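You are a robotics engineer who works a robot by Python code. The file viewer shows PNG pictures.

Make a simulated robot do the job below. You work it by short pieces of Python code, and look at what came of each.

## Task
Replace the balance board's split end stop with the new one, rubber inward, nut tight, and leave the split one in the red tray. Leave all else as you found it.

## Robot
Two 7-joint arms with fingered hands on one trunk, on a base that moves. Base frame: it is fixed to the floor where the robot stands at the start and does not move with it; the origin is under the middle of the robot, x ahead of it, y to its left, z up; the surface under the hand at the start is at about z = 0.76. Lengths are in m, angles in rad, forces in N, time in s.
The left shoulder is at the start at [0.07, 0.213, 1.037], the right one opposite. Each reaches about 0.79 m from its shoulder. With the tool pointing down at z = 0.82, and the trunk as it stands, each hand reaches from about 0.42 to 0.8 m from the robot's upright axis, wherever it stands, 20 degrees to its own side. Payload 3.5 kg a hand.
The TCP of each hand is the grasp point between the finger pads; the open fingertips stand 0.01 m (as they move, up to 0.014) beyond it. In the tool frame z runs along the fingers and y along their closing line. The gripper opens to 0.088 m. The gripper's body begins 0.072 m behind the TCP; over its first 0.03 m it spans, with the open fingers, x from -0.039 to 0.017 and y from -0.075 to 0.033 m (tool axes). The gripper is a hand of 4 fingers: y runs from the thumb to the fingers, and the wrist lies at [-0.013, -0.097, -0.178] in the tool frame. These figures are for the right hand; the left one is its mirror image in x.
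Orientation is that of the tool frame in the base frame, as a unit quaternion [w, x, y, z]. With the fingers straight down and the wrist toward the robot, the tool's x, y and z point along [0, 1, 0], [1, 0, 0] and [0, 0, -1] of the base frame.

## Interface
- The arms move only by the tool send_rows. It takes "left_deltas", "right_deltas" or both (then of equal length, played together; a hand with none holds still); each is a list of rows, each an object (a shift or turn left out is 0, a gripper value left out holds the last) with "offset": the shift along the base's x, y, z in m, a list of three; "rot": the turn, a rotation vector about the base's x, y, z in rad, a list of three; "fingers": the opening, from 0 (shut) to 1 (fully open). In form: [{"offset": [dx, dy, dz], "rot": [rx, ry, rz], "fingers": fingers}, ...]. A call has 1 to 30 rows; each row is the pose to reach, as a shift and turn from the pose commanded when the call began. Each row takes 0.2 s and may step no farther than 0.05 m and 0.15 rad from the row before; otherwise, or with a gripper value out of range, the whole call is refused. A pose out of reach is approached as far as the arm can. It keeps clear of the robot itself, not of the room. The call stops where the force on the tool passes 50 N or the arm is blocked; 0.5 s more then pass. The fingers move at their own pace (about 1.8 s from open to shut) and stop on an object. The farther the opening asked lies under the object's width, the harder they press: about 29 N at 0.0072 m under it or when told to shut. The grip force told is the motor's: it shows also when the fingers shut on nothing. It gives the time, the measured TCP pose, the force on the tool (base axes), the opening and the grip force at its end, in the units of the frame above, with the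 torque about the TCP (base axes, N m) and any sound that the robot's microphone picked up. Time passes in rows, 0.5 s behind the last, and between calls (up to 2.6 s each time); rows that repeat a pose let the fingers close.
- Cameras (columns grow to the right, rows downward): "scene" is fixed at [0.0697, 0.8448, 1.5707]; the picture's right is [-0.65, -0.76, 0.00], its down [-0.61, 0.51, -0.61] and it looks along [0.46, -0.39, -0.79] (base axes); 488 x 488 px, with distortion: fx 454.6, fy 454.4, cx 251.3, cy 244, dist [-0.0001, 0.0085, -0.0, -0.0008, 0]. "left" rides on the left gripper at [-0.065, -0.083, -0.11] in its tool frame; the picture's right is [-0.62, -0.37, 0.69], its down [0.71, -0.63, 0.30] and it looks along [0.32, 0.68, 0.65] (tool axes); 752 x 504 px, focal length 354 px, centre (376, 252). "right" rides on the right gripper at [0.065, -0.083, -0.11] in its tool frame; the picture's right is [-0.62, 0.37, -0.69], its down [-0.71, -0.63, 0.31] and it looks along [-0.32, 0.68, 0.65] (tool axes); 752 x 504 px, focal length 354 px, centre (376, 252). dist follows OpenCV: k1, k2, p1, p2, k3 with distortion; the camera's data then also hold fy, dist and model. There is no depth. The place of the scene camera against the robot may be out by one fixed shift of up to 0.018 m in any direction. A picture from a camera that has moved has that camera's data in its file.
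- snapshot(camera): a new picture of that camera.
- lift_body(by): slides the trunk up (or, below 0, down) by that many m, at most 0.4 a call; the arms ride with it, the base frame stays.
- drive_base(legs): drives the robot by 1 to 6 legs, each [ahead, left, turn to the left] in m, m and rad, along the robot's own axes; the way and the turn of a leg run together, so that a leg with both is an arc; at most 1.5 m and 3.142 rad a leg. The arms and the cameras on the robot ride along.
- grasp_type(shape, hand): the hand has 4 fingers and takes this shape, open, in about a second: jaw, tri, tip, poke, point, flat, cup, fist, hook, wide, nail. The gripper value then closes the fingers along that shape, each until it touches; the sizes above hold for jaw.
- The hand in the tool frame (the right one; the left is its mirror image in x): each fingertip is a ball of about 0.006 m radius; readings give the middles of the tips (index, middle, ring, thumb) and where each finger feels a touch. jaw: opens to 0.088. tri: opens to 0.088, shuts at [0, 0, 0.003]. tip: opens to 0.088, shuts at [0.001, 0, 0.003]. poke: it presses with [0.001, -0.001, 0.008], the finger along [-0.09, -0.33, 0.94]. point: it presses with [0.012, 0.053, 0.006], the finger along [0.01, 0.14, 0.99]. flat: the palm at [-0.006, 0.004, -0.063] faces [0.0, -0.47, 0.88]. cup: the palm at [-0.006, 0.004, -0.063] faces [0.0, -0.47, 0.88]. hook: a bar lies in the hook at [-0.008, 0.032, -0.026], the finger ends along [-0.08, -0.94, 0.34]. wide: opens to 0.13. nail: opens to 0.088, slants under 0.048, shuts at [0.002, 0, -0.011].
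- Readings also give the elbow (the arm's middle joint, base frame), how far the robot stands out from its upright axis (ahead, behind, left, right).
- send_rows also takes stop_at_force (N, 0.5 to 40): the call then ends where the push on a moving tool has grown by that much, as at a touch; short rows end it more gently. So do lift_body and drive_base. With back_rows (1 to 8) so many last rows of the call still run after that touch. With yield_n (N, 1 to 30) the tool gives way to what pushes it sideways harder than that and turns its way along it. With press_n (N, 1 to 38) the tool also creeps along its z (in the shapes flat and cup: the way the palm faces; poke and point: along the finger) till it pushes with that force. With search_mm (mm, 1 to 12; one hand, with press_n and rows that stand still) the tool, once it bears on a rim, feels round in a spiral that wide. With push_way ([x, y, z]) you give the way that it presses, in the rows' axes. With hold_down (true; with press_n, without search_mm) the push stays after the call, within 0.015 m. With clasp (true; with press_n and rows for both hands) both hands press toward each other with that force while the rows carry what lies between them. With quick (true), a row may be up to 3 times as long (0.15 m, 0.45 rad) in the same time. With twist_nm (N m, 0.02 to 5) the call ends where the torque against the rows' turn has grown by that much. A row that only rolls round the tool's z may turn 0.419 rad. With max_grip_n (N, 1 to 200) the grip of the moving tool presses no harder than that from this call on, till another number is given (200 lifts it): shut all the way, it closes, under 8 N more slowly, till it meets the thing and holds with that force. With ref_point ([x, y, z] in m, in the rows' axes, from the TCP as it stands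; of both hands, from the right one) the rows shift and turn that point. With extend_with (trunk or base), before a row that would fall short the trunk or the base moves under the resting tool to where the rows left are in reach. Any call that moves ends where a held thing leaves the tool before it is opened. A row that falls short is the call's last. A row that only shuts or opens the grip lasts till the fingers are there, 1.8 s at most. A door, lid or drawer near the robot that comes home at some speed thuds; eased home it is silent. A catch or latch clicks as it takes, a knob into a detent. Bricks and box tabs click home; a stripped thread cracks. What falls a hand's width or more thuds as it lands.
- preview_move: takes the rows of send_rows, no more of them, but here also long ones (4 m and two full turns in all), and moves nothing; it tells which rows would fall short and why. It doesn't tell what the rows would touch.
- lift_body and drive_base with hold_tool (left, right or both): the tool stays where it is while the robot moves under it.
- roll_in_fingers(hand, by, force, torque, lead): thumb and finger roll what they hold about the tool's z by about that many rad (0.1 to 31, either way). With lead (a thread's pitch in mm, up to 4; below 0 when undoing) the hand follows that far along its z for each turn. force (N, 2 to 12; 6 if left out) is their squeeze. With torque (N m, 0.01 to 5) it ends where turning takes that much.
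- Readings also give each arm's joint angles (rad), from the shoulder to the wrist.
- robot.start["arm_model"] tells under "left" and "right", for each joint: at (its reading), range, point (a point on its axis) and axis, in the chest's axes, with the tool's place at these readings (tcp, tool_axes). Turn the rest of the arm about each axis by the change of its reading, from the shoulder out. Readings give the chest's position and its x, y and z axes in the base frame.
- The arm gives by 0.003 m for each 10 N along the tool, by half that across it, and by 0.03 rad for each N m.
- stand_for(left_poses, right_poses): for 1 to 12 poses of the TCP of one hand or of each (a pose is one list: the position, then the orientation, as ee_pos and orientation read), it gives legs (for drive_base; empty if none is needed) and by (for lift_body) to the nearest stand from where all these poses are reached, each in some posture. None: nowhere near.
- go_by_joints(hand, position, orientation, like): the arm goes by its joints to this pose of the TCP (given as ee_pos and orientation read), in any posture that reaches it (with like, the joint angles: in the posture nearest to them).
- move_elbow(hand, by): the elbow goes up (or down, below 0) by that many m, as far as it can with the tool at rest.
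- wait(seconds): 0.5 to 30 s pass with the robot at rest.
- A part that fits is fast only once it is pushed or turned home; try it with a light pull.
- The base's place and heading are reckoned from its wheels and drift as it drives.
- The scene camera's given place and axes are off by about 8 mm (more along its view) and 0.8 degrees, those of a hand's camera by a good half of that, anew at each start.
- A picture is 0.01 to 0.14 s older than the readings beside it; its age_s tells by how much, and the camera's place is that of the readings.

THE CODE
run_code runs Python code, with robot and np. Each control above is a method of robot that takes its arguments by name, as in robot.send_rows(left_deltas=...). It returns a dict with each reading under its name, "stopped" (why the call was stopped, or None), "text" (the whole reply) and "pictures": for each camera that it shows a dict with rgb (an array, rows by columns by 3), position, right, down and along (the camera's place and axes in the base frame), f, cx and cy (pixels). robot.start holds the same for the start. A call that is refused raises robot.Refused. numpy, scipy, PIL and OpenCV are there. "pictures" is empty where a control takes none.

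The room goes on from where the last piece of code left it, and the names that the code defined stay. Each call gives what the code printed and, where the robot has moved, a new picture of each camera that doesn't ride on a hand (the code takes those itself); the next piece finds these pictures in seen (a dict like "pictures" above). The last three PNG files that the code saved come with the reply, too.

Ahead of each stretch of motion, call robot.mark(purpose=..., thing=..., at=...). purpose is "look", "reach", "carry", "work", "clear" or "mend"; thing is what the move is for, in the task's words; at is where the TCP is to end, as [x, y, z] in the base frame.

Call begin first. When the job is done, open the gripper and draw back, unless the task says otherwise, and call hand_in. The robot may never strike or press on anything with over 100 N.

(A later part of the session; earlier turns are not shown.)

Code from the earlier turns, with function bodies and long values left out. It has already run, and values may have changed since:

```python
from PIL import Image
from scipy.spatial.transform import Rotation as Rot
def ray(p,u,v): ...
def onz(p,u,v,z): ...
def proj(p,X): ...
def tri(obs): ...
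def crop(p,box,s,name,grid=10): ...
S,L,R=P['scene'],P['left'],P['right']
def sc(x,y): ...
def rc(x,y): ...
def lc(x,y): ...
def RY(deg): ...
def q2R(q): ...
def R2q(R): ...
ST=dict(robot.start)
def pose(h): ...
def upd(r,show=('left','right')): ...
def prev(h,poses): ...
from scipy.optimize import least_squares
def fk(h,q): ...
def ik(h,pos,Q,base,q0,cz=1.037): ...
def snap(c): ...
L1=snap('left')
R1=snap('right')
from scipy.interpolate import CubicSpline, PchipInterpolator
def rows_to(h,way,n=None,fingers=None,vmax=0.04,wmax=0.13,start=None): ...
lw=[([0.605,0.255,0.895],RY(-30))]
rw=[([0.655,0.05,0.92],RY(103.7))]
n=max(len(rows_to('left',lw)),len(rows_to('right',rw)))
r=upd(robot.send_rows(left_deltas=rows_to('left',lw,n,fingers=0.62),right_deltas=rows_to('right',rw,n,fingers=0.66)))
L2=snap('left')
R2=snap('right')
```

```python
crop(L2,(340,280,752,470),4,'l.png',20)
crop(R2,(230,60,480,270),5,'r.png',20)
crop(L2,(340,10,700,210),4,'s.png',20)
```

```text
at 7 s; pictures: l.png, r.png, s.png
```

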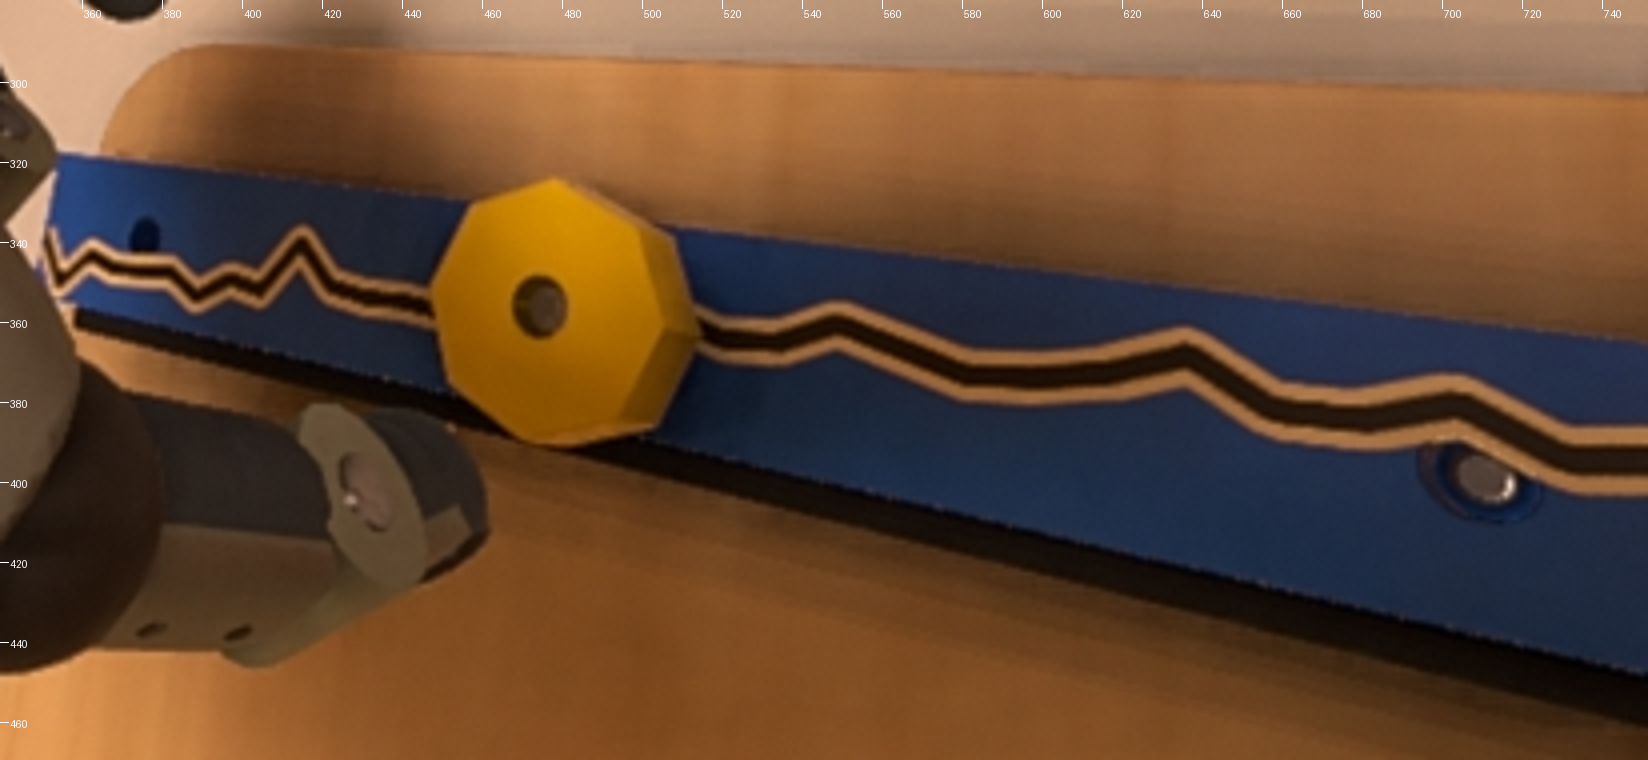

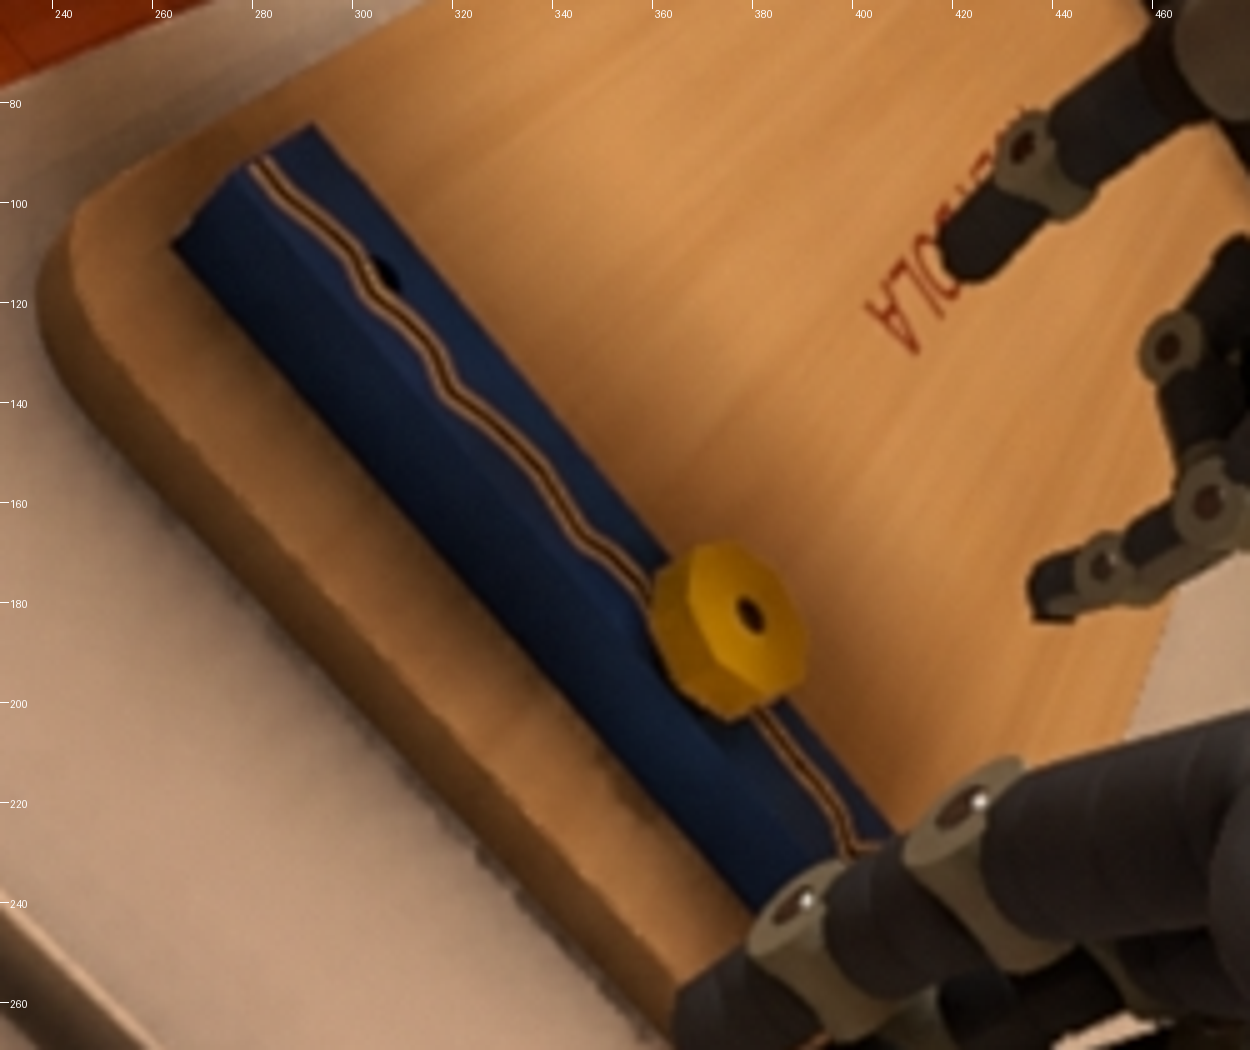

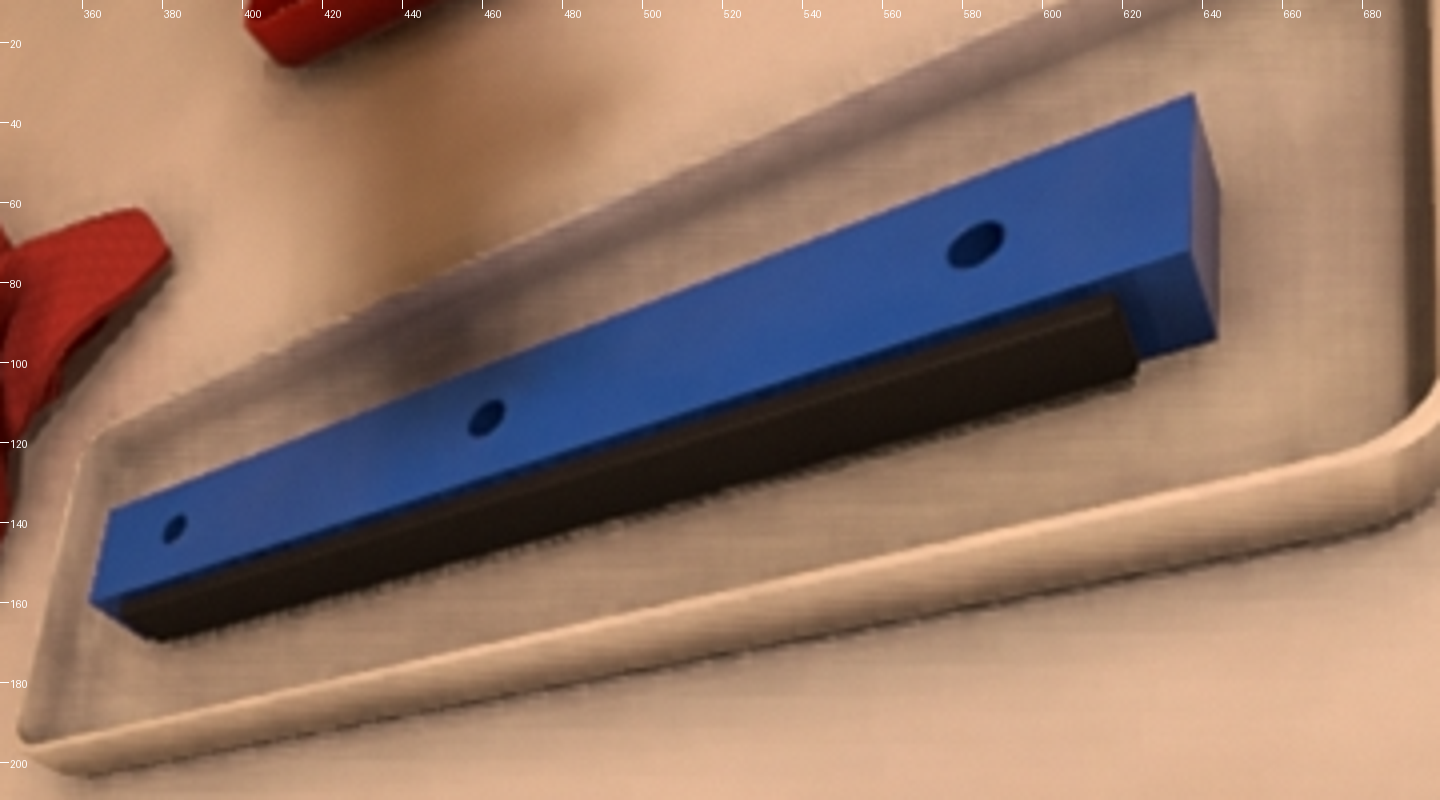

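```python
crop(R2,(130,240,430,504),4,'r.png',20)
crop(R1,(0,210,380,504),4,'l.png',20)
crop(S,(240,100,370,215),10,'s.png',10)
```

```text
at 7 s; pictures: r.png, l.png, s.png
```

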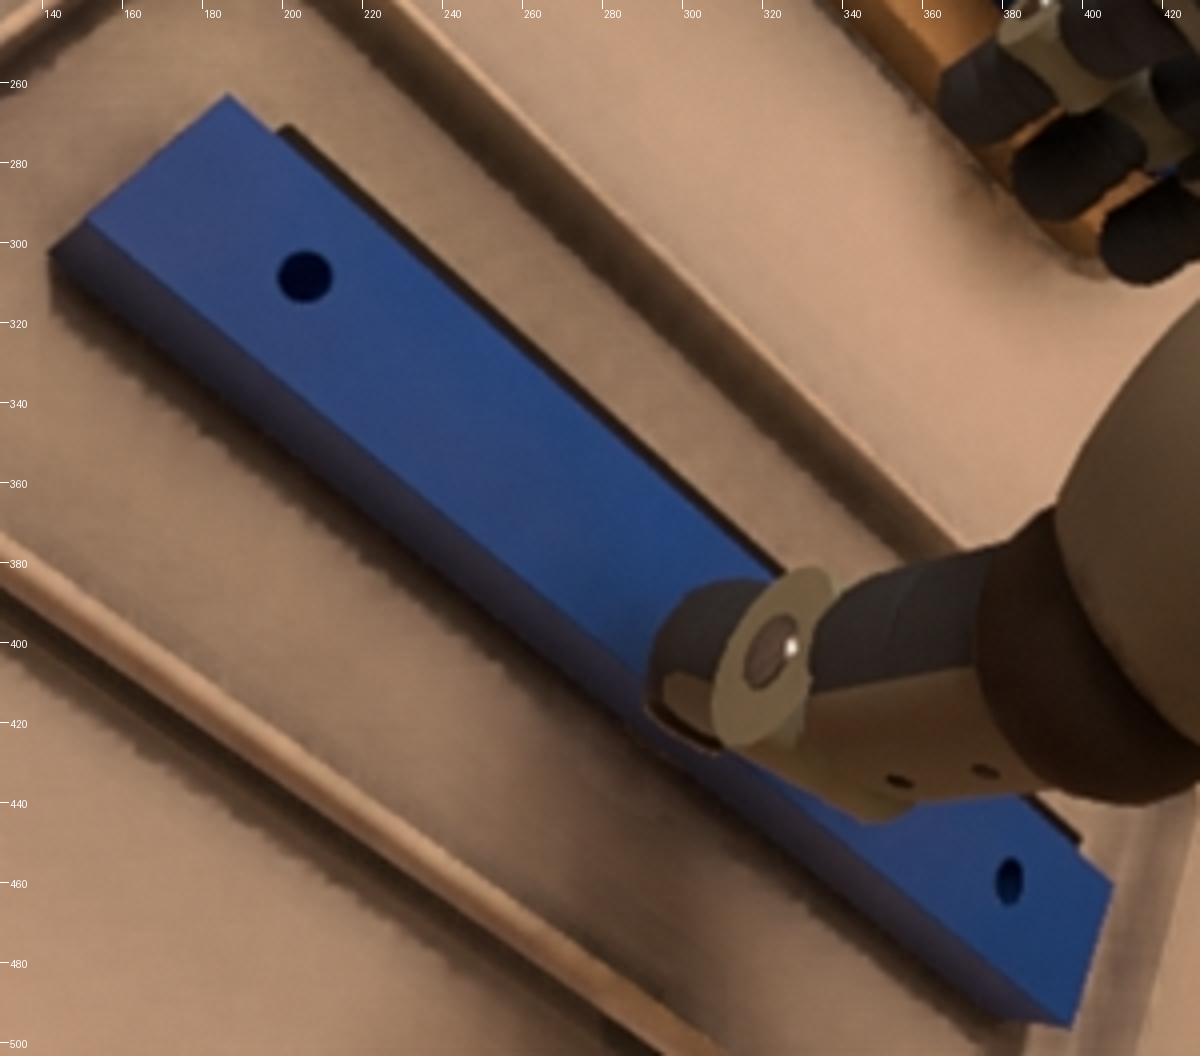

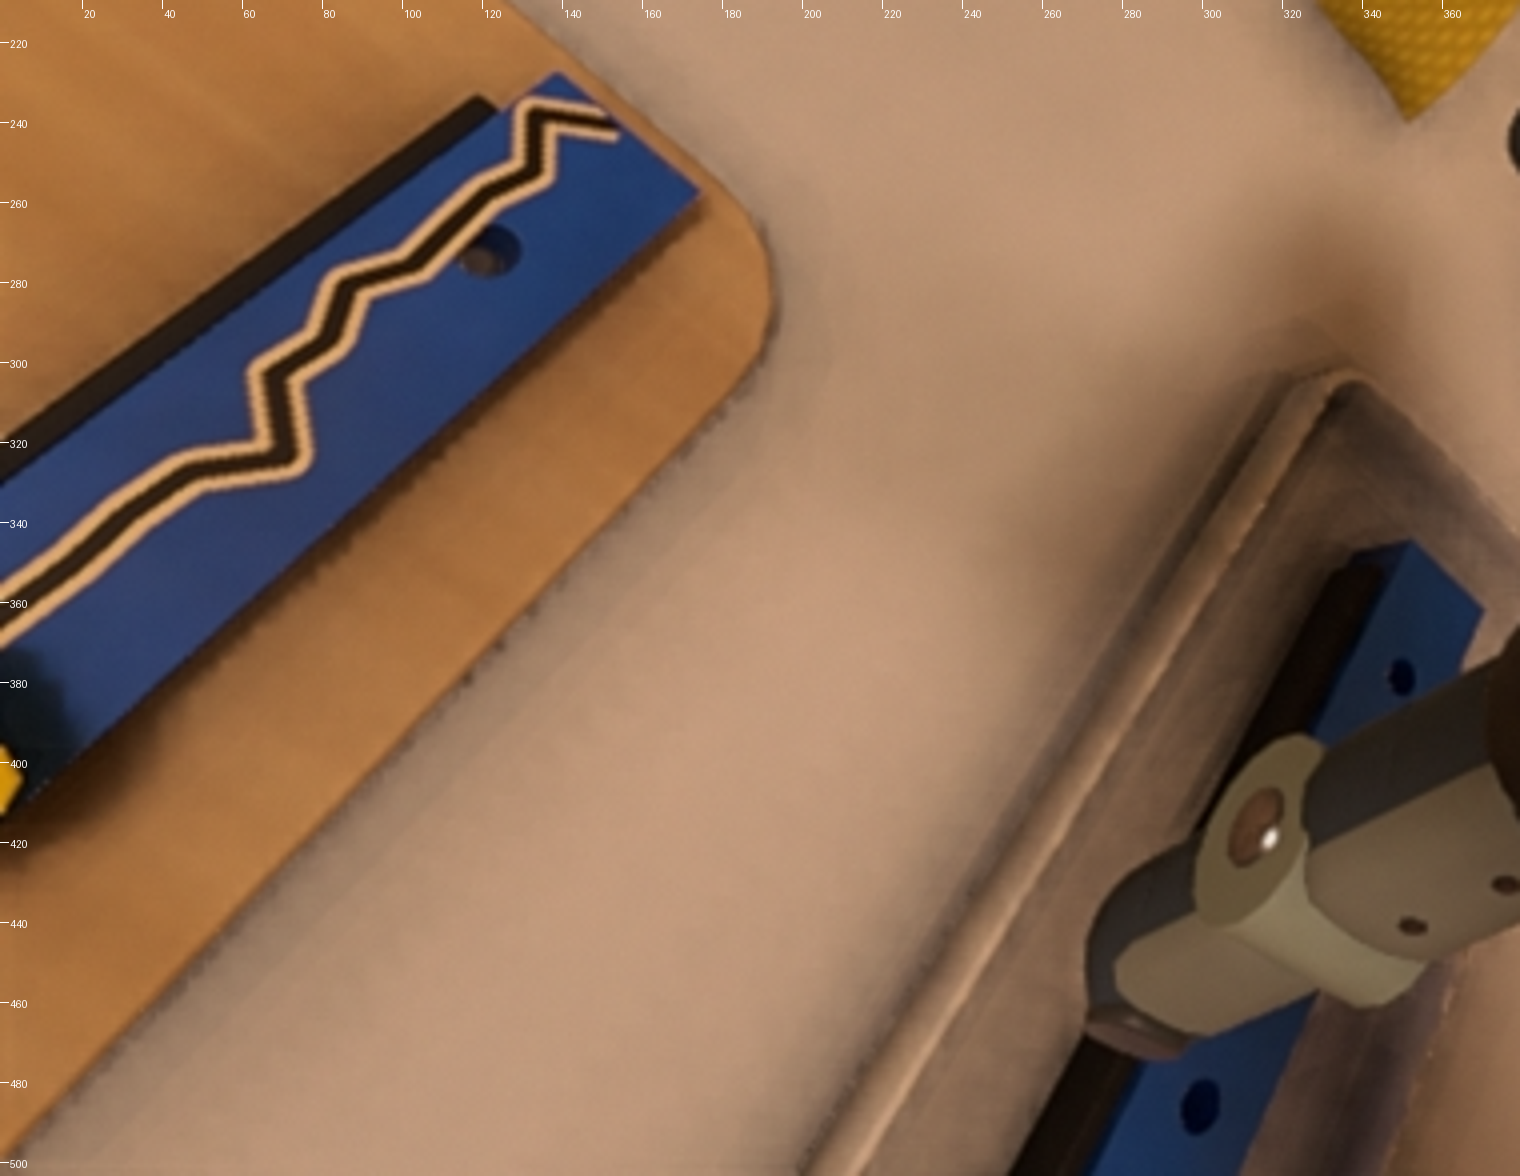

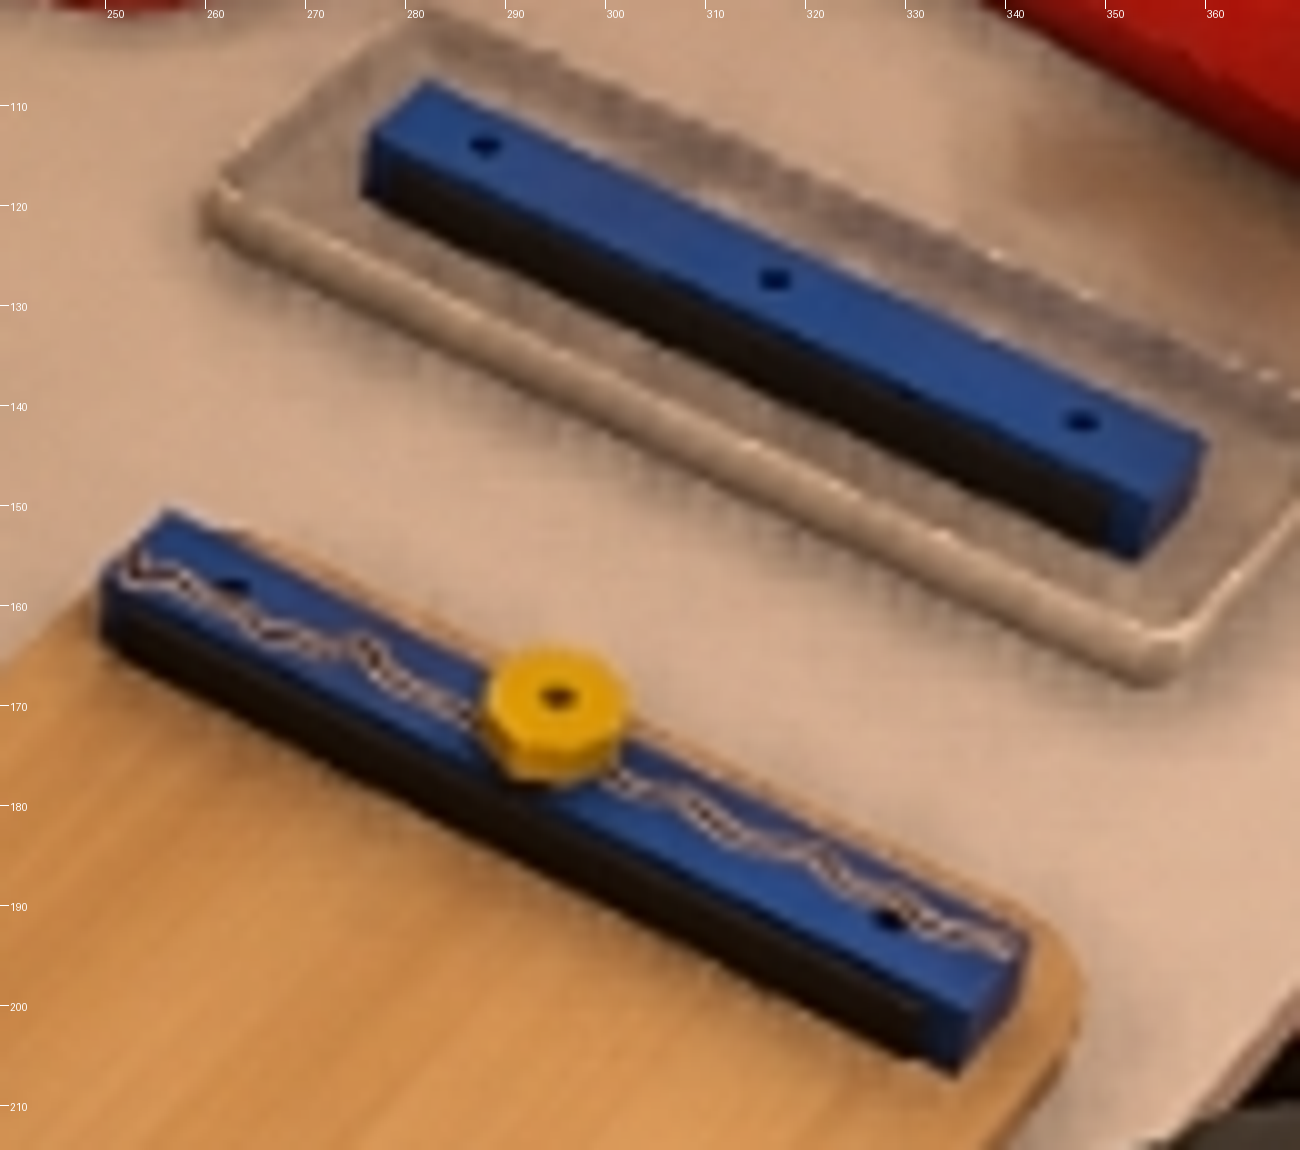

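```python
OBS=[]
def add(p,cam,grp,box,s,items,sig=0.6):
    for name,(x,y) in items.items():
        OBS.append(dict(p=p,cam=cam,grp=grp,name=name,uv=np.array([box[0]+x/s,box[1]+y/s]),sig=sig))
add(S,'scene',0,(240,100),10,{'n.f':(485,145),'n.m':(775,279),'n.n':(1082,421),'n.FL':(367,130),'n.FR':(428,79),'n.NR':(1207,441),'n.NL':(1146,498),'n.NLb':(1137,564),'n.FLb':(362,193),
   'o.FR':(170,509),'o.FL':(100,570),'o.NL':(968,1010),'o.NR':(1032,943),'o.NLb':(956,1079),'o.nut':(557,696)},sig=0.4)
add(R,'right',0,(60,60),4,{'n.f':(929,325),'n.m':(781,567),'n.n':(570,909),'n.FL':(926,227),'n.FR':(1007,301),'n.NR':(563,1083),'n.NL':(408,1010),'n.NLb':(368,1032),'n.NRb':(518,1103)})
add(L,'left',0,(400,0),5,{'o.FL':(71,144),'o.FR':(129,35),'o.NL':(1043,94),'o.NLb':(1082,198)})
add(R1,'right',1,(0,210),4,{'o.FL':(557,71),'o.FR':(701,191),'o.f':(489,251),'n.f':(1402,677),'n.m':(1200,1106),'n.FL':(1410,540),'n.FR':(1485,610)})
add(R2,'right',1,(130,240),4,{'n.n':(305,277),'n.f':(1009,881),'n.NL':(228,92),'n.NR':(86,218),'n.NRb':(48,253),'n.FL':(1114,884),'n.FR':(1071,1029)})
add(R2,'right',1,(230,60),5,{'o.NL':(313,122),'o.NRb':(170,245),'o.nut':(750,614)})
add(L2,'left',1,(340,10),4,{'n.f':(175,529),'n.m':(486,417),'n.n':(976,244),'n.FR':(109,511),'n.FL':(89,600),'n.NR':(1193,93),'n.NL':(1188,251),'n.NLb':(1217,339)})
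add(L2,'left',1,(340,280),4,{'o.nut':(540,307),'o.FR':(58,152)})
add(L2,'left',1,(340,280),4,{'o.n':(1482,474),'o.f':(144,238)},sig=1.2)
def local(k,dm):
    Lh,W,H,D,N=dm
    return np.array({'f':(D,0,0),'m':(0,0,0),'n':(-D,0,0),'FL':(Lh,W,0),'FR':(Lh,-W,0),'NL':(-Lh,W,0),'NR':(-Lh,-W,0),'FLb':(Lh,W,-H),'FRb':(Lh,-W,-H),'NLb':(-Lh,W,-H),'NRb':(-Lh,-W,-H),'nut':(0,0,N)}[k])
def camfix(p,c):
    M=np.array([p['right'],p['down'],p['along']]).T
    M=Rot.from_matrix(M).as_matrix()
    pos=np.array(p['position'])+M@c[:3]; M2=M@Rot.from_rotvec(c[3:6]).as_matrix()
    q={k:v for k,v in p.items()}; q.update(position=pos,right=M2[:,0],down=M2[:,1],along=M2[:,2]); return q
CI={'left':0,'right':6,'scene':12}
def unpack(x): return x[:18],x[18:21],x[21:26],x[26:30],x[30:34]
def world(name,x):
    c,dr,dm,o,n=unpack(x); a,k=name.split('.'); s={'o':o,'n':n}[a]
    return s[:3]+Rot.from_euler('z',s[3]).apply(local(k,dm))
EXTRA=[]
def res(x,parts=False):
    c,dr,dm,o,n=unpack(x); out=[]
    for ob in OBS:
        X=world(ob['name'],x)
        if ob['grp']==0: X=Rot.from_euler('z',dr[2]).apply(X)+[dr[0],dr[1],0]
        q=camfix(ob['p'],c[CI[ob['cam']]:CI[ob['cam']]+6])
        out.append((proj(q,X)-ob['uv'])/ob['sig'])
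    if parts: return out
    pr=np.r_[c[:3]/.003,c[3:6]/.006,c[6:9]/.003,c[9:12]/.006,c[12:15]/.012,c[15:18]/.01,dr/[.003,.003,.004]]
    ex=[f(x) for f in EXTRA]
    return np.concatenate([np.ravel(out),pr]+ex)
X0=np.r_[np.zeros(21),.122,.014,.02,.093,.014,.61,.25,.8,.24,.70,.078,.785,.22]
def solve():
    global X0
    s=least_squares(res,X0,x_scale=0.001,loss='soft_l1',f_scale=2); X0=s.x
    sd=np.sqrt(np.diag(np.linalg.inv(s.jac.T@s.jac)))
    for nm,a,b in zip(['cams','drift','dims','old','new'],unpack(s.x),unpack(sd)): print(nm,a,'+-',b)
    print('cost',s.cost,[(ob['cam'],ob['name'],(e*ob['sig']).round(1)) for ob,e in zip(OBS,res(s.x,True)) if np.abs(e).max()>2])
solve()
for h,p in(('left',L2),('right',R2)):
    pp,Q=p['pose']; q=camfix(p,X0[CI[h]:CI[h]+6])
    print(h,[ (proj(p,pp+Q.apply(t)).round(1),proj(q,pp+Q.apply(t)).round(1)) for t in ST[h+'_fingertips']])
q=camfix(R2,X0[6:12]); pp,Q=L2['pose']; print([proj(q,pp+Q.apply(t)).round(1) for t in ST['left_fingertips']])
```

```text
cams [-0.0017 -0.0037  0.0062  0.0026  0.0039 -0.0028  0.0022 -0.0012  0.0027
  0.0023  0.0025 -0.     -0.0065 -0.0032 -0.0075 -0.0074  0.003  -0.0122] +- [0.0019 0.0011 0.0018 0.0027 0.0025 0.0016 0.0019 0.001  0.0017 0.002
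 0.0033 0.0015 0.0045 0.0042 0.0045 0.0036 0.004  0.0027]
drift [-0.0006 -0.0001 -0.0043] +- [0.0004 0.0012 0.0016]
dims [0.1241 0.0146 0.0228 0.0947 0.017 ] +- [0.0003 0.0001 0.0004 0.0003 0.0006]
old [0.6085 0.2583 0.8028 0.2506] +- [0.0005 0.0003 0.0025 0.0026]
new [0.7113 0.0785 0.7889 0.2312] +- [0.0002 0.0002 0.0025 0.0021]
cost 16.812721623834317 []
left [(array([371., 271.]), array([373. , 280.4])), (array([308.9, 320. ]), array([308.8, 335.6])), (array([269.3, 348.1]), array([267. , 365.3])), (array([429.6, 392.4]), array([435.6, 411.5]))]
right [(array([380. , 259.6]), array([374.6, 263. ])), (array([398.7, 278.9]), array([393.6, 282.5])), (array([420.5, 293.2]), array([415.9, 297. ])), (array([320.2, 395.7]), array([311.7, 403.2]))]
[array([441.2, 176. ]), array([478.5, 114.9]), array([494. , 112.9]), array([426.8, 108.6])]
at 7 s; pictures: none, as the robot has not moved
```

```python
from PIL import ImageDraw
def overlay(p,box,s,name,pts):
    crop(p,box,s,name,20); im=Image.open(name); d=ImageDraw.Draw(im)
    for q,X,rad,col in pts:
        u=proj(q,X); z=(np.array(X)-q['position'])@q['along']; rr=max(rad/z*q['f']*s,2)
        x,y=(u[0]-box[0])*s,(u[1]-box[1])*s
        d.ellipse([x-rr,y-rr,x+rr,y+rr],outline=col)
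    im.save(name)
L2['tips']=ST['left_fingertips'];R2['tips']=ST['right_fingertips']
for h,p,box,nm in(('left',L2,(300,220,500,460),'l.png'),('right',R2,(270,200,470,450),'r.png')):
    pp,Q=p['pose']; q=camfix(p,X0[CI[h]:CI[h]+6])
    b=p['rgb']; p2=dict(p); p2['rgb']=(255*(b/255.)**0.6).astype(np.uint8)
    overlay(p2,box,5,nm,[(c_,pp+Q.apply(t),0.006,col) for t in p['tips'] for c_,col in((p,'red'),(q,'lime'))])
```

```text
at 7 s; pictures: l.png, r.png
```

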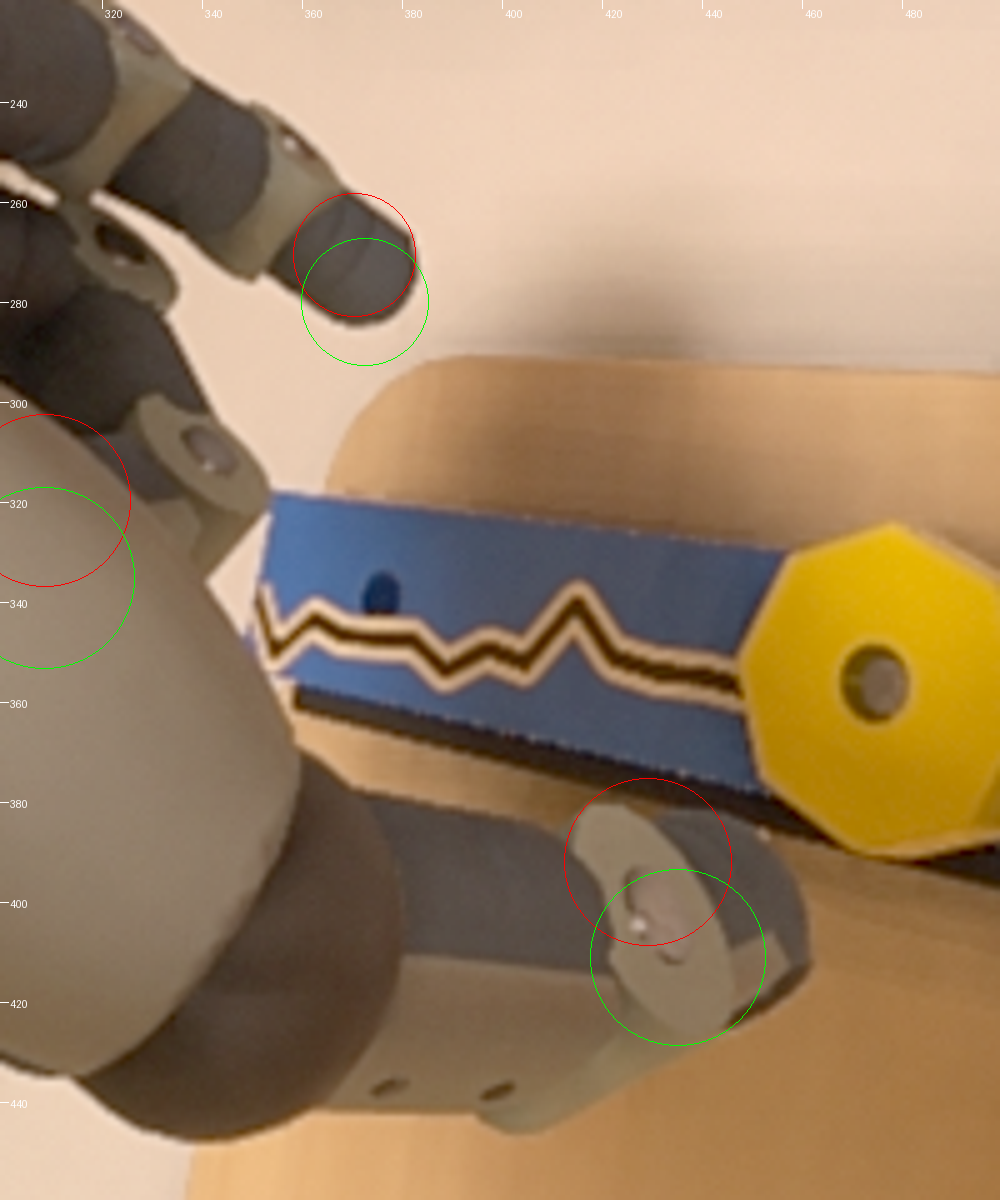

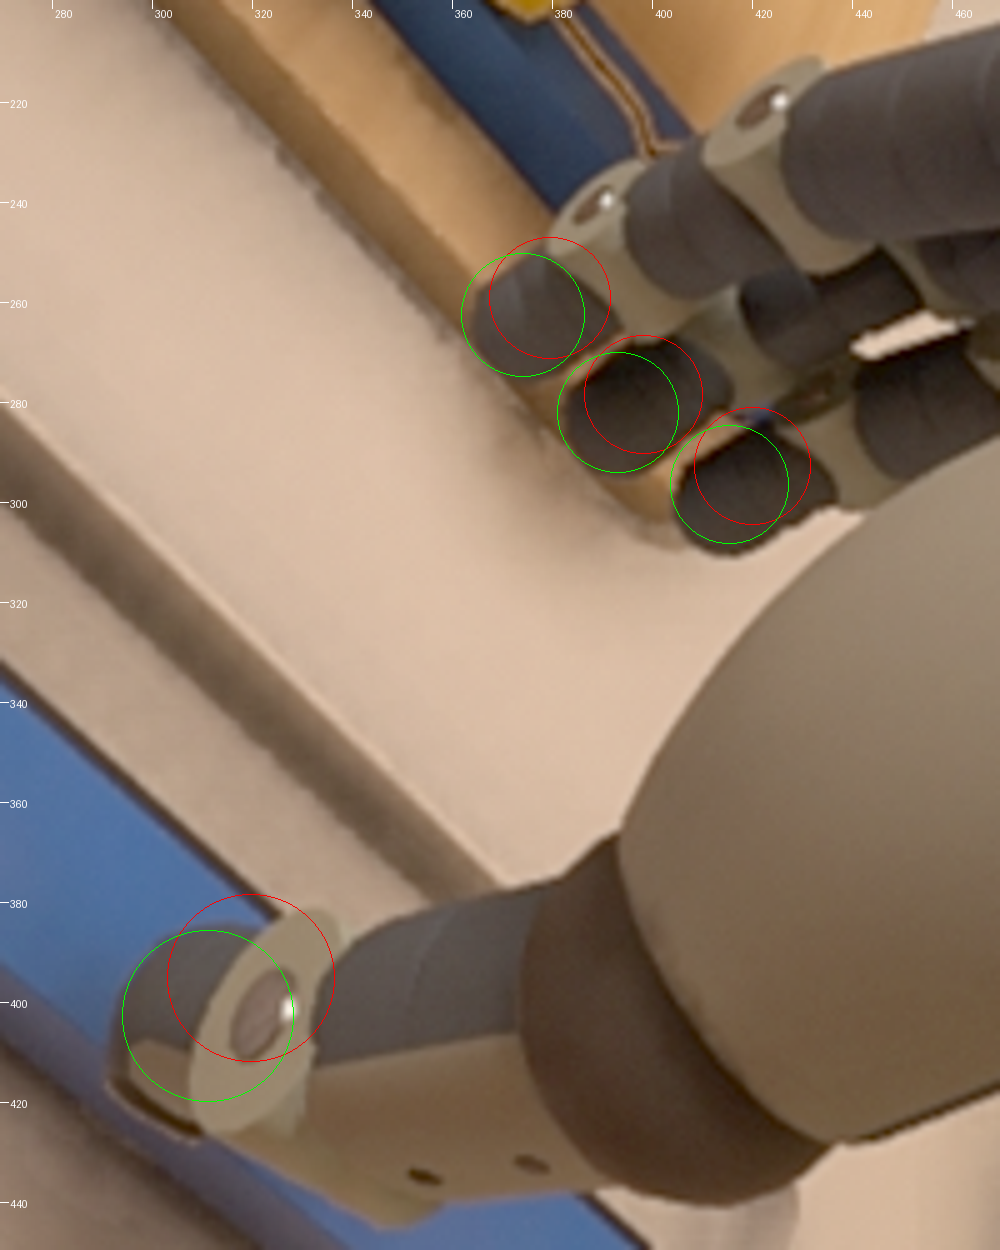

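```python
TIPS=[]
def addtip(p,cam,X,uv,sig=1.2): TIPS.append((p,cam,np.array(X),np.array(uv,float),sig))
def tipw(p,i): pp,Q=p['pose']; return pp+Q.apply(p['tips'][i])
addtip(L2,'left',tipw(L2,0),(372,273)); addtip(L2,'left',tipw(L2,3),(441,402),2)
addtip(R2,'right',tipw(R2,0),(376,264)); addtip(R2,'right',tipw(R2,1),(394,283.5)); addtip(R2,'right',tipw(R2,2),(416,299)); addtip(R2,'right',tipw(R2,3),(312,405),2)
addtip(R2,'right',tipw(L2,0),(441,177.5),1.5); addtip(R2,'right',tipw(L2,3),(424.5,109),1.5)
def tipres(x): return np.concatenate([(proj(camfix(p,x[CI[c]:CI[c]+6]),X)-uv)/s for p,c,X,uv,s in TIPS])
EXTRA[:]=[tipres]
solve(); print(tipres(X0).round(1))
def cf(p,c): return camfix(p,X0[CI[c]:CI[c]+6])
nut=world('o.nut',X0); print('nut',nut)
q=cf(L2,'left')
for x,y in [(555,178),(470,205),(431,295),(448,385),(530,443),(622,423),(665,318),(640,228)]:
    v=onz(q,340+x/4,280+y/4,nut[2])-nut; print(np.hypot(*v[:2]).round(4),np.degrees(np.arctan2(v[1],v[0])).round(1))
# nut side height
top=onz(q,340+665/4,280+318/4,nut[2])
for h in (.008,.010,.012,.014,.017): print(h,(proj(q,top-[0,0,h])-[340,280])*4)
```

```text
cams [-0.0018 -0.0021  0.0062  0.0051  0.0043 -0.0038  0.002  -0.0018  0.0027
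  0.0012  0.0035  0.0001 -0.0054 -0.0024 -0.0088 -0.007   0.0016 -0.0122] +- [0.0007 0.0008 0.0008 0.0025 0.0022 0.0016 0.0006 0.0005 0.0006 0.0017
 0.0025 0.0013 0.0044 0.004  0.0041 0.0036 0.0039 0.0026]
drift [ 0.0001 -0.0014 -0.0028] +- [0.0004 0.0012 0.0016]
dims [0.1244 0.0146 0.0229 0.0949 0.0169] +- [0.0002 0.0001 0.0004 0.0002 0.0006]
old [0.6085 0.2589 0.8024 0.2483] +- [0.0004 0.0003 0.0007 0.0024]
new [0.7113 0.0789 0.7885 0.2294] +- [0.0002 0.0002 0.0006 0.002 ]
cost 34.59119710126413 []
[ 0.9  4.1 -2.6  3.  -1.  -0.1 -0.1 -0.1  0.1 -1.   0.1 -0.3  0.1 -0.8
  1.5 -0.1]
nut [0.6085 0.2589 0.8193]
0.0175 -76.5
0.0179 -29.2
0.0176 19.0
0.0185 60.5
0.0184 107.3
0.0189 150.5
0.0181 -162.7
0.0181 -124.0
0.008 [691.3972 324.5281]
0.01 [697.7696 326.104 ]
0.012 [704.055  327.6584]
0.014 [710.2551 329.1917]
0.017 [719.3991 331.4531]
at 7 s; pictures: none, as the robot has not moved
```

```python
for y in (-7,-52):
    prev('left',[([.6085,.2589,.817],RY(y)),([.6085,.2589,.817],RY(y+35)),([.6085,.2589,.817],RY(y-35)),([.6085,.2589,.86],RY(y)),([.57,.45,.90],RY(y))])
    for a in ([.6085,.2589,.817],[.57,.45,.90]):
        q,e,m=ik('left',a,RY(y),(.1524,.0607,.221),np.array(ST['left_joint angles'])); print(y,q.round(2),m.round(2))
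```

```text
every row is in reach
left fingertips at the last pose, as now bent (base frame): [[0.603, 0.445, 0.897], [0.568, 0.456, 0.939], [0.567, 0.471, 0.946], [0.537, 0.453, 0.898]]
-7 [ 2.09  0.54  0.96  2.07  0.79  0.33 -0.48] [0.87 0.95 1.61 0.45 0.68 1.67 2.52]
-7 [ 2.63  0.05 -0.53  2.   -0.65 -0.12 -0.52] [0.33 0.45 2.04 0.51 0.81 1.89 2.48]
every row is in reach
left fingertips at the last pose, as now bent (base frame): [[0.591, 0.423, 0.897], [0.574, 0.456, 0.939], [0.583, 0.467, 0.946], [0.549, 0.476, 0.898]]
-52 [ 2.16  0.59  0.71  1.87  0.29 -0.23 -1.35] [0.81 0.99 1.86 0.64 1.18 1.78 1.66]
-52 [ 2.52  0.37 -0.38  1.64 -0.79 -0.68 -1.1 ] [0.44 0.77 2.18 0.87 0.67 1.33 1.9 ]
at 7 s; pictures: scene
```

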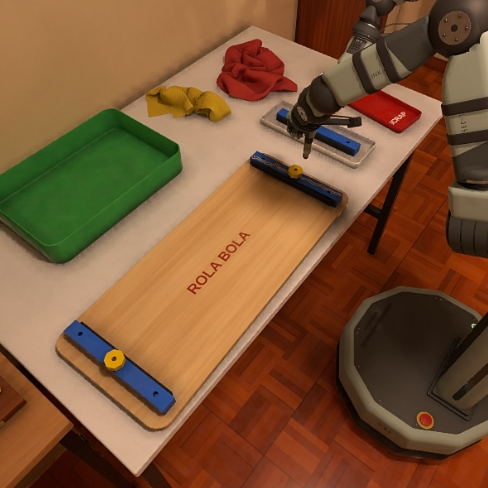

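```python
robot.mark(purpose='reach',thing='nut of the split end stop',at=[0.6085,0.2589,0.817])
rows=rows_to('left',[([.6085,.2589,.845],RY(-50)),([.6085,.2589,.817],RY(-52))],vmax=0.02,wmax=0.1,fingers=0.56)
r=upd(robot.send_rows(left_deltas=rows),show=('left',))
def shot(c):
    p=snap(c); p['pose']=pose(c); p['tips']=ST[c+'_fingertips']; return p
L3=shot('left');R3=shot('right'); print(L3['tips'])
def bright(p,g=0.65):
    p2=dict(p); p2['rgb']=(255*(p['rgb']/255.)**g).astype(np.uint8); return p2
overlay(bright(L3),(280,200,560,460),4,'l.png',[(cf(L3,'left'),nut,0.001,'red')]+[(cf(L3,'left'),tipw(L3,i),0.006,'lime') for i in (0,3)])
overlay(bright(R3),(310,110,460,250),7,'r.png',[(cf(R3,'right'),tipw(L3,i),0.006,'lime') for i in (0,3)])
```

```text
t 8.8 stopped: None
left [0.6079 0.2588 0.8172] rpy [  0.03  -0.25 -51.72] F [0.4, -0.3, -0.6] T [0.02, -0.02, 0.02] w 0.0495 g 0.0
[[0.0002, 0.0308, 0.0038], [0.0067, -0.0031, -0.0404], [0.0209, -0.0061, -0.0463], [-0.0005, -0.0304, 0.0032]]
at 9 s; pictures: scene, l.png, r.png
```

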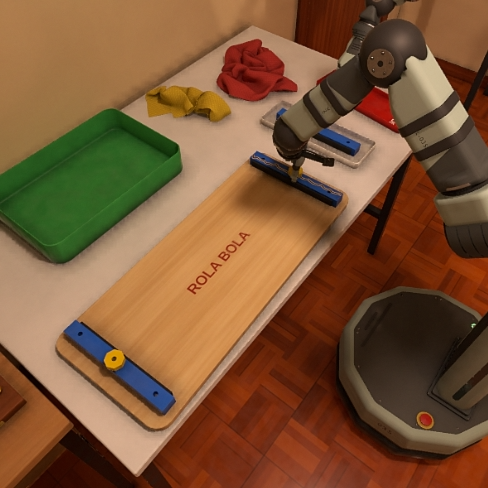

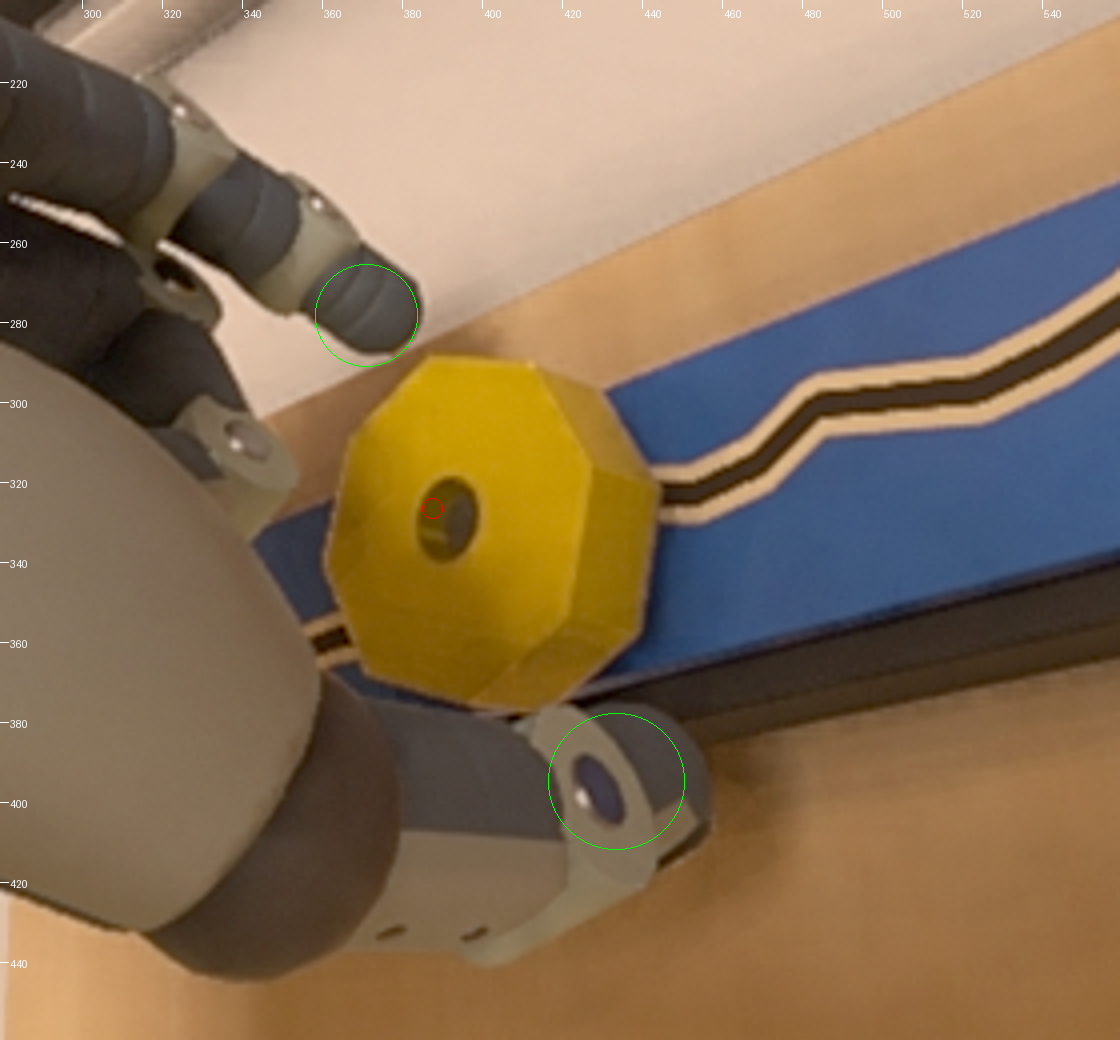

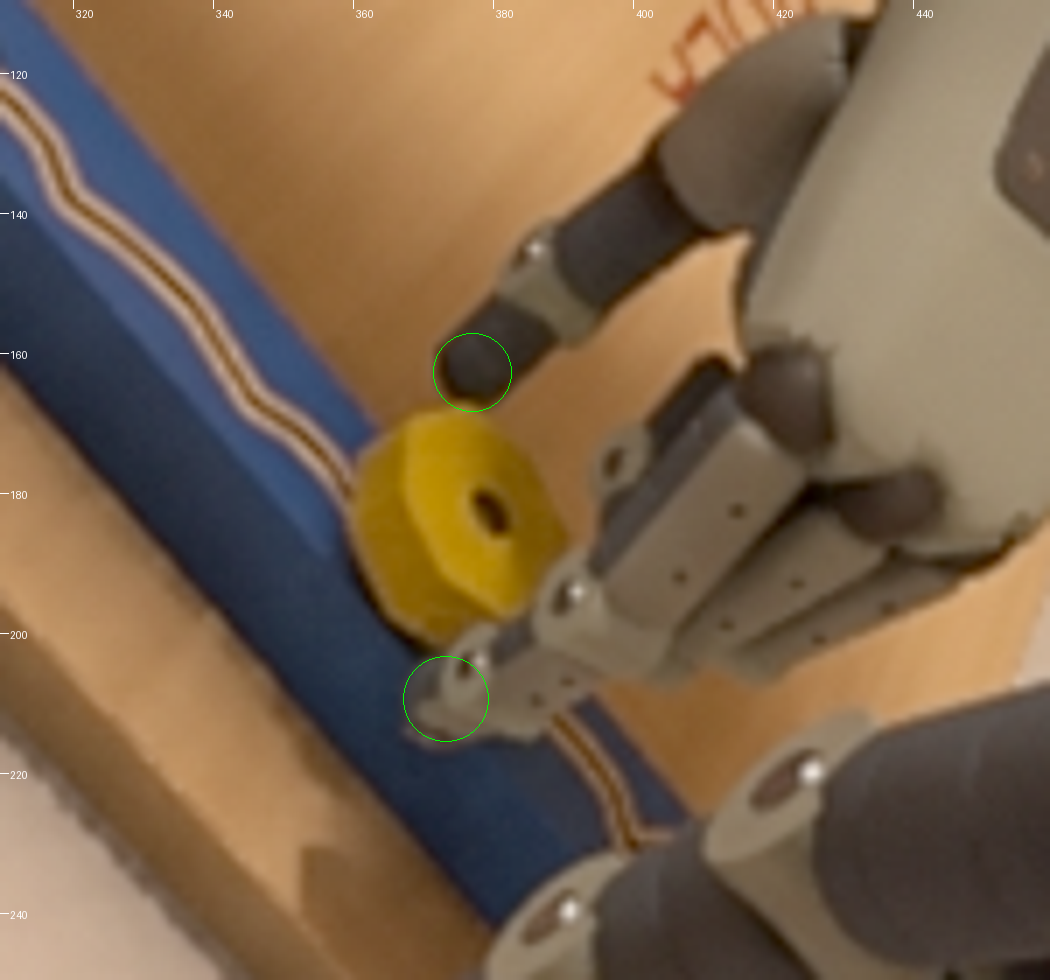

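```python
add(L3,'left',1,(280,200),4,{'o.nut':(448,519)})
add(R3,'right',1,(310,110),7,{'o.nut':(491,513)})
addtip(L3,'left',tipw(L3,0),(373,275)); addtip(L3,'left',tipw(L3,3),(438,395),2)
addtip(R3,'right',tipw(L3,3),(310+473/7,110+366/7),1); addtip(R3,'right',tipw(L3,0),(310+448/7,110+703/7),1.5)
solve(); print(tipres(X0).round(1))
nut=world('o.nut',X0); pp,Q=L3['pose']; print(nut,'in tool',Q.inv().apply(nut-pp))
# local check: camera bias from the tips only
q=cf(L3,'left'); b=np.mean([np.array((373,275))-proj(q,tipw(L3,0)),np.array((438,395))-proj(q,tipw(L3,3))],0); print(b)
q2=cf(R3,'right'); b2=np.mean([np.array((310+473/7,110+366/7))-proj(q2,tipw(L3,3)),np.array((310+448/7,110+703/7))-proj(q2,tipw(L3,0))],0);print(b2)
X,e=tri([(q,392-b[0],329.7-b[1]),(q2,310+491/7-b2[0],110+513/7-b2[1])]); print(X,e,Q.inv().apply(X-pp))
top=onz(q,280+589/4,200+460/4,nut[2])
for h in (.010,.012,.014,.017): print(h,(proj(q,top-[0,0,h])-[280,200])*4)
```

```text
cams [-0.0027 -0.002   0.0064  0.0042  0.0069 -0.0019  0.0023 -0.0019  0.0032
  0.0001  0.0017  0.001  -0.0063 -0.0002 -0.0082 -0.0056  0.0024 -0.0129] +- [0.0005 0.0007 0.0007 0.0022 0.0019 0.0015 0.0006 0.0004 0.0005 0.0016
 0.0022 0.0012 0.0044 0.004  0.004  0.0035 0.0039 0.0026]
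drift [ 0.0003 -0.003  -0.001 ] +- [0.0004 0.0011 0.0015]
dims [0.1244 0.0146 0.023  0.0949 0.0164] +- [0.0002 0.0001 0.0004 0.0002 0.0005]
old [0.6087 0.2594 0.8017 0.2459] +- [0.0004 0.0003 0.0006 0.0023]
new [0.7114 0.079  0.7879 0.228 ] +- [0.0002 0.0002 0.0005 0.0018]
cost 47.62241775267647 []
[ 1.7  3.7 -1.7  2.7 -1.  -0.2 -0.1 -0.2  0.2 -1.1 -0.1  0.   0.3 -1.1
  1.7 -0.5 -0.3  2.8 -1.  -0.   0.2  0.5 -0.  -0.6]
[0.6087 0.2594 0.8181] in tool [ 0.001   0.     -0.0009]
[ 1.1926 -1.6892]
[-0.0451  0.1798]
[0.6084 0.2606 0.8183] [array([ 0.2, -0.1]), array([0.1, 0. ])] [ 0.0015 -0.0011 -0.0011]
0.01 [649.5659 479.7933]
0.012 [661.0032 483.531 ]
0.014 [672.2298 487.2   ]
0.017 [688.687  492.5783]
at 9 s; pictures: none, as the robot has not moved
```

```python
d=Q.apply([0.0012,-0.0004,0.0008])
robot.mark(purpose='work',thing='nut of the split end stop',at=(pp+d).tolist())
r=upd(robot.send_rows(left_deltas=[dict(offset=d.tolist(),fingers=0.45),dict(offset=d.tolist(),fingers=0.0)],max_grip_n=10),show=('left',))
print(r['text'])
L4=shot('left');R4=shot('right')
crop(bright(L4),(280,200,560,460),4,'l.png',20);crop(bright(R4),(310,110,460,250),7,'r.png',20)
```

```text
t 11.2 stopped: None
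left [0.6101 0.2595 0.8155] rpy [  0.03  -0.25 -51.72] F [-1.2, 0.7, -0.3] T [0.01, 0.02, 0.01] w 0.026 g 10.2
time_s: 11.2
left_ee_pos: [0.6101, 0.2595, 0.8155]
left_orientation: [0.002, 0.945, 0.328, 0.001]
left_contact_force: [-1.2, 0.7, -0.3]
left_wrist_torque: [0.01, 0.02, 0.01]
left_gripper_width: 0.026
left_grip_force: 10.2
left_shape: tip
left_fingertips: [[-0.0002, 0.0192, 0.0028], [0.0074, -0.0034, -0.048], [0.0212, -0.0058, -0.0531], [-0.0001, -0.0221, 0.0036]]
left_touch: [[-0.0002, 0.0158, 0.0029], -, -, [0.0005, -0.0179, 0.0031]]
left_joint angles: [2.365, -0.08, -0.147, 1.864, -0.75, -0.131, -0.897]
left_elbow: [0.3944, 0.3124, 1.2234]
right_ee_pos: [0.6532, 0.0489, 0.92]
right_orientation: [-0.001, -0.116, 0.993, 0.003]
right_contact_force: [0.4, -0.7, -0.1]
right_wrist_torque: [-0.01, -0.02, 0.02]
right_gripper_width: 0.0585
right_grip_force: 0.0
right_shape: jaw
right_fingertips: [[0.0051, 0.0347, 0.0044], [-0.0091, 0.0347, 0.0034], [-0.0228, 0.0365, 0.0], [0.0001, -0.0365, 0.0026]]
right_joint angles: [2.44, 0.503, 0.501, 1.698, 0.058, -0.846, -1.529]
right_elbow: [0.48, -0.2183, 1.2259]
left joints allow a turn about the tool's z of: [2.793, -0.698]
trunk travel left (down, up): [-0.6, 0.24]
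robot x, y, heading: [0.1488, 0.0569, 0.22]
stands out: [0.544, 0.265, 0.278, 0.418]
chest position: [0.1546, 0.0598, 1.0369]
chest axes: [[0.9757, 0.2193, -0.0035], [-0.2193, 0.9757, 0.0001], [0.0034, 0.0006, 1.0]]
at 11 s; pictures: scene, l.png, r.png
```

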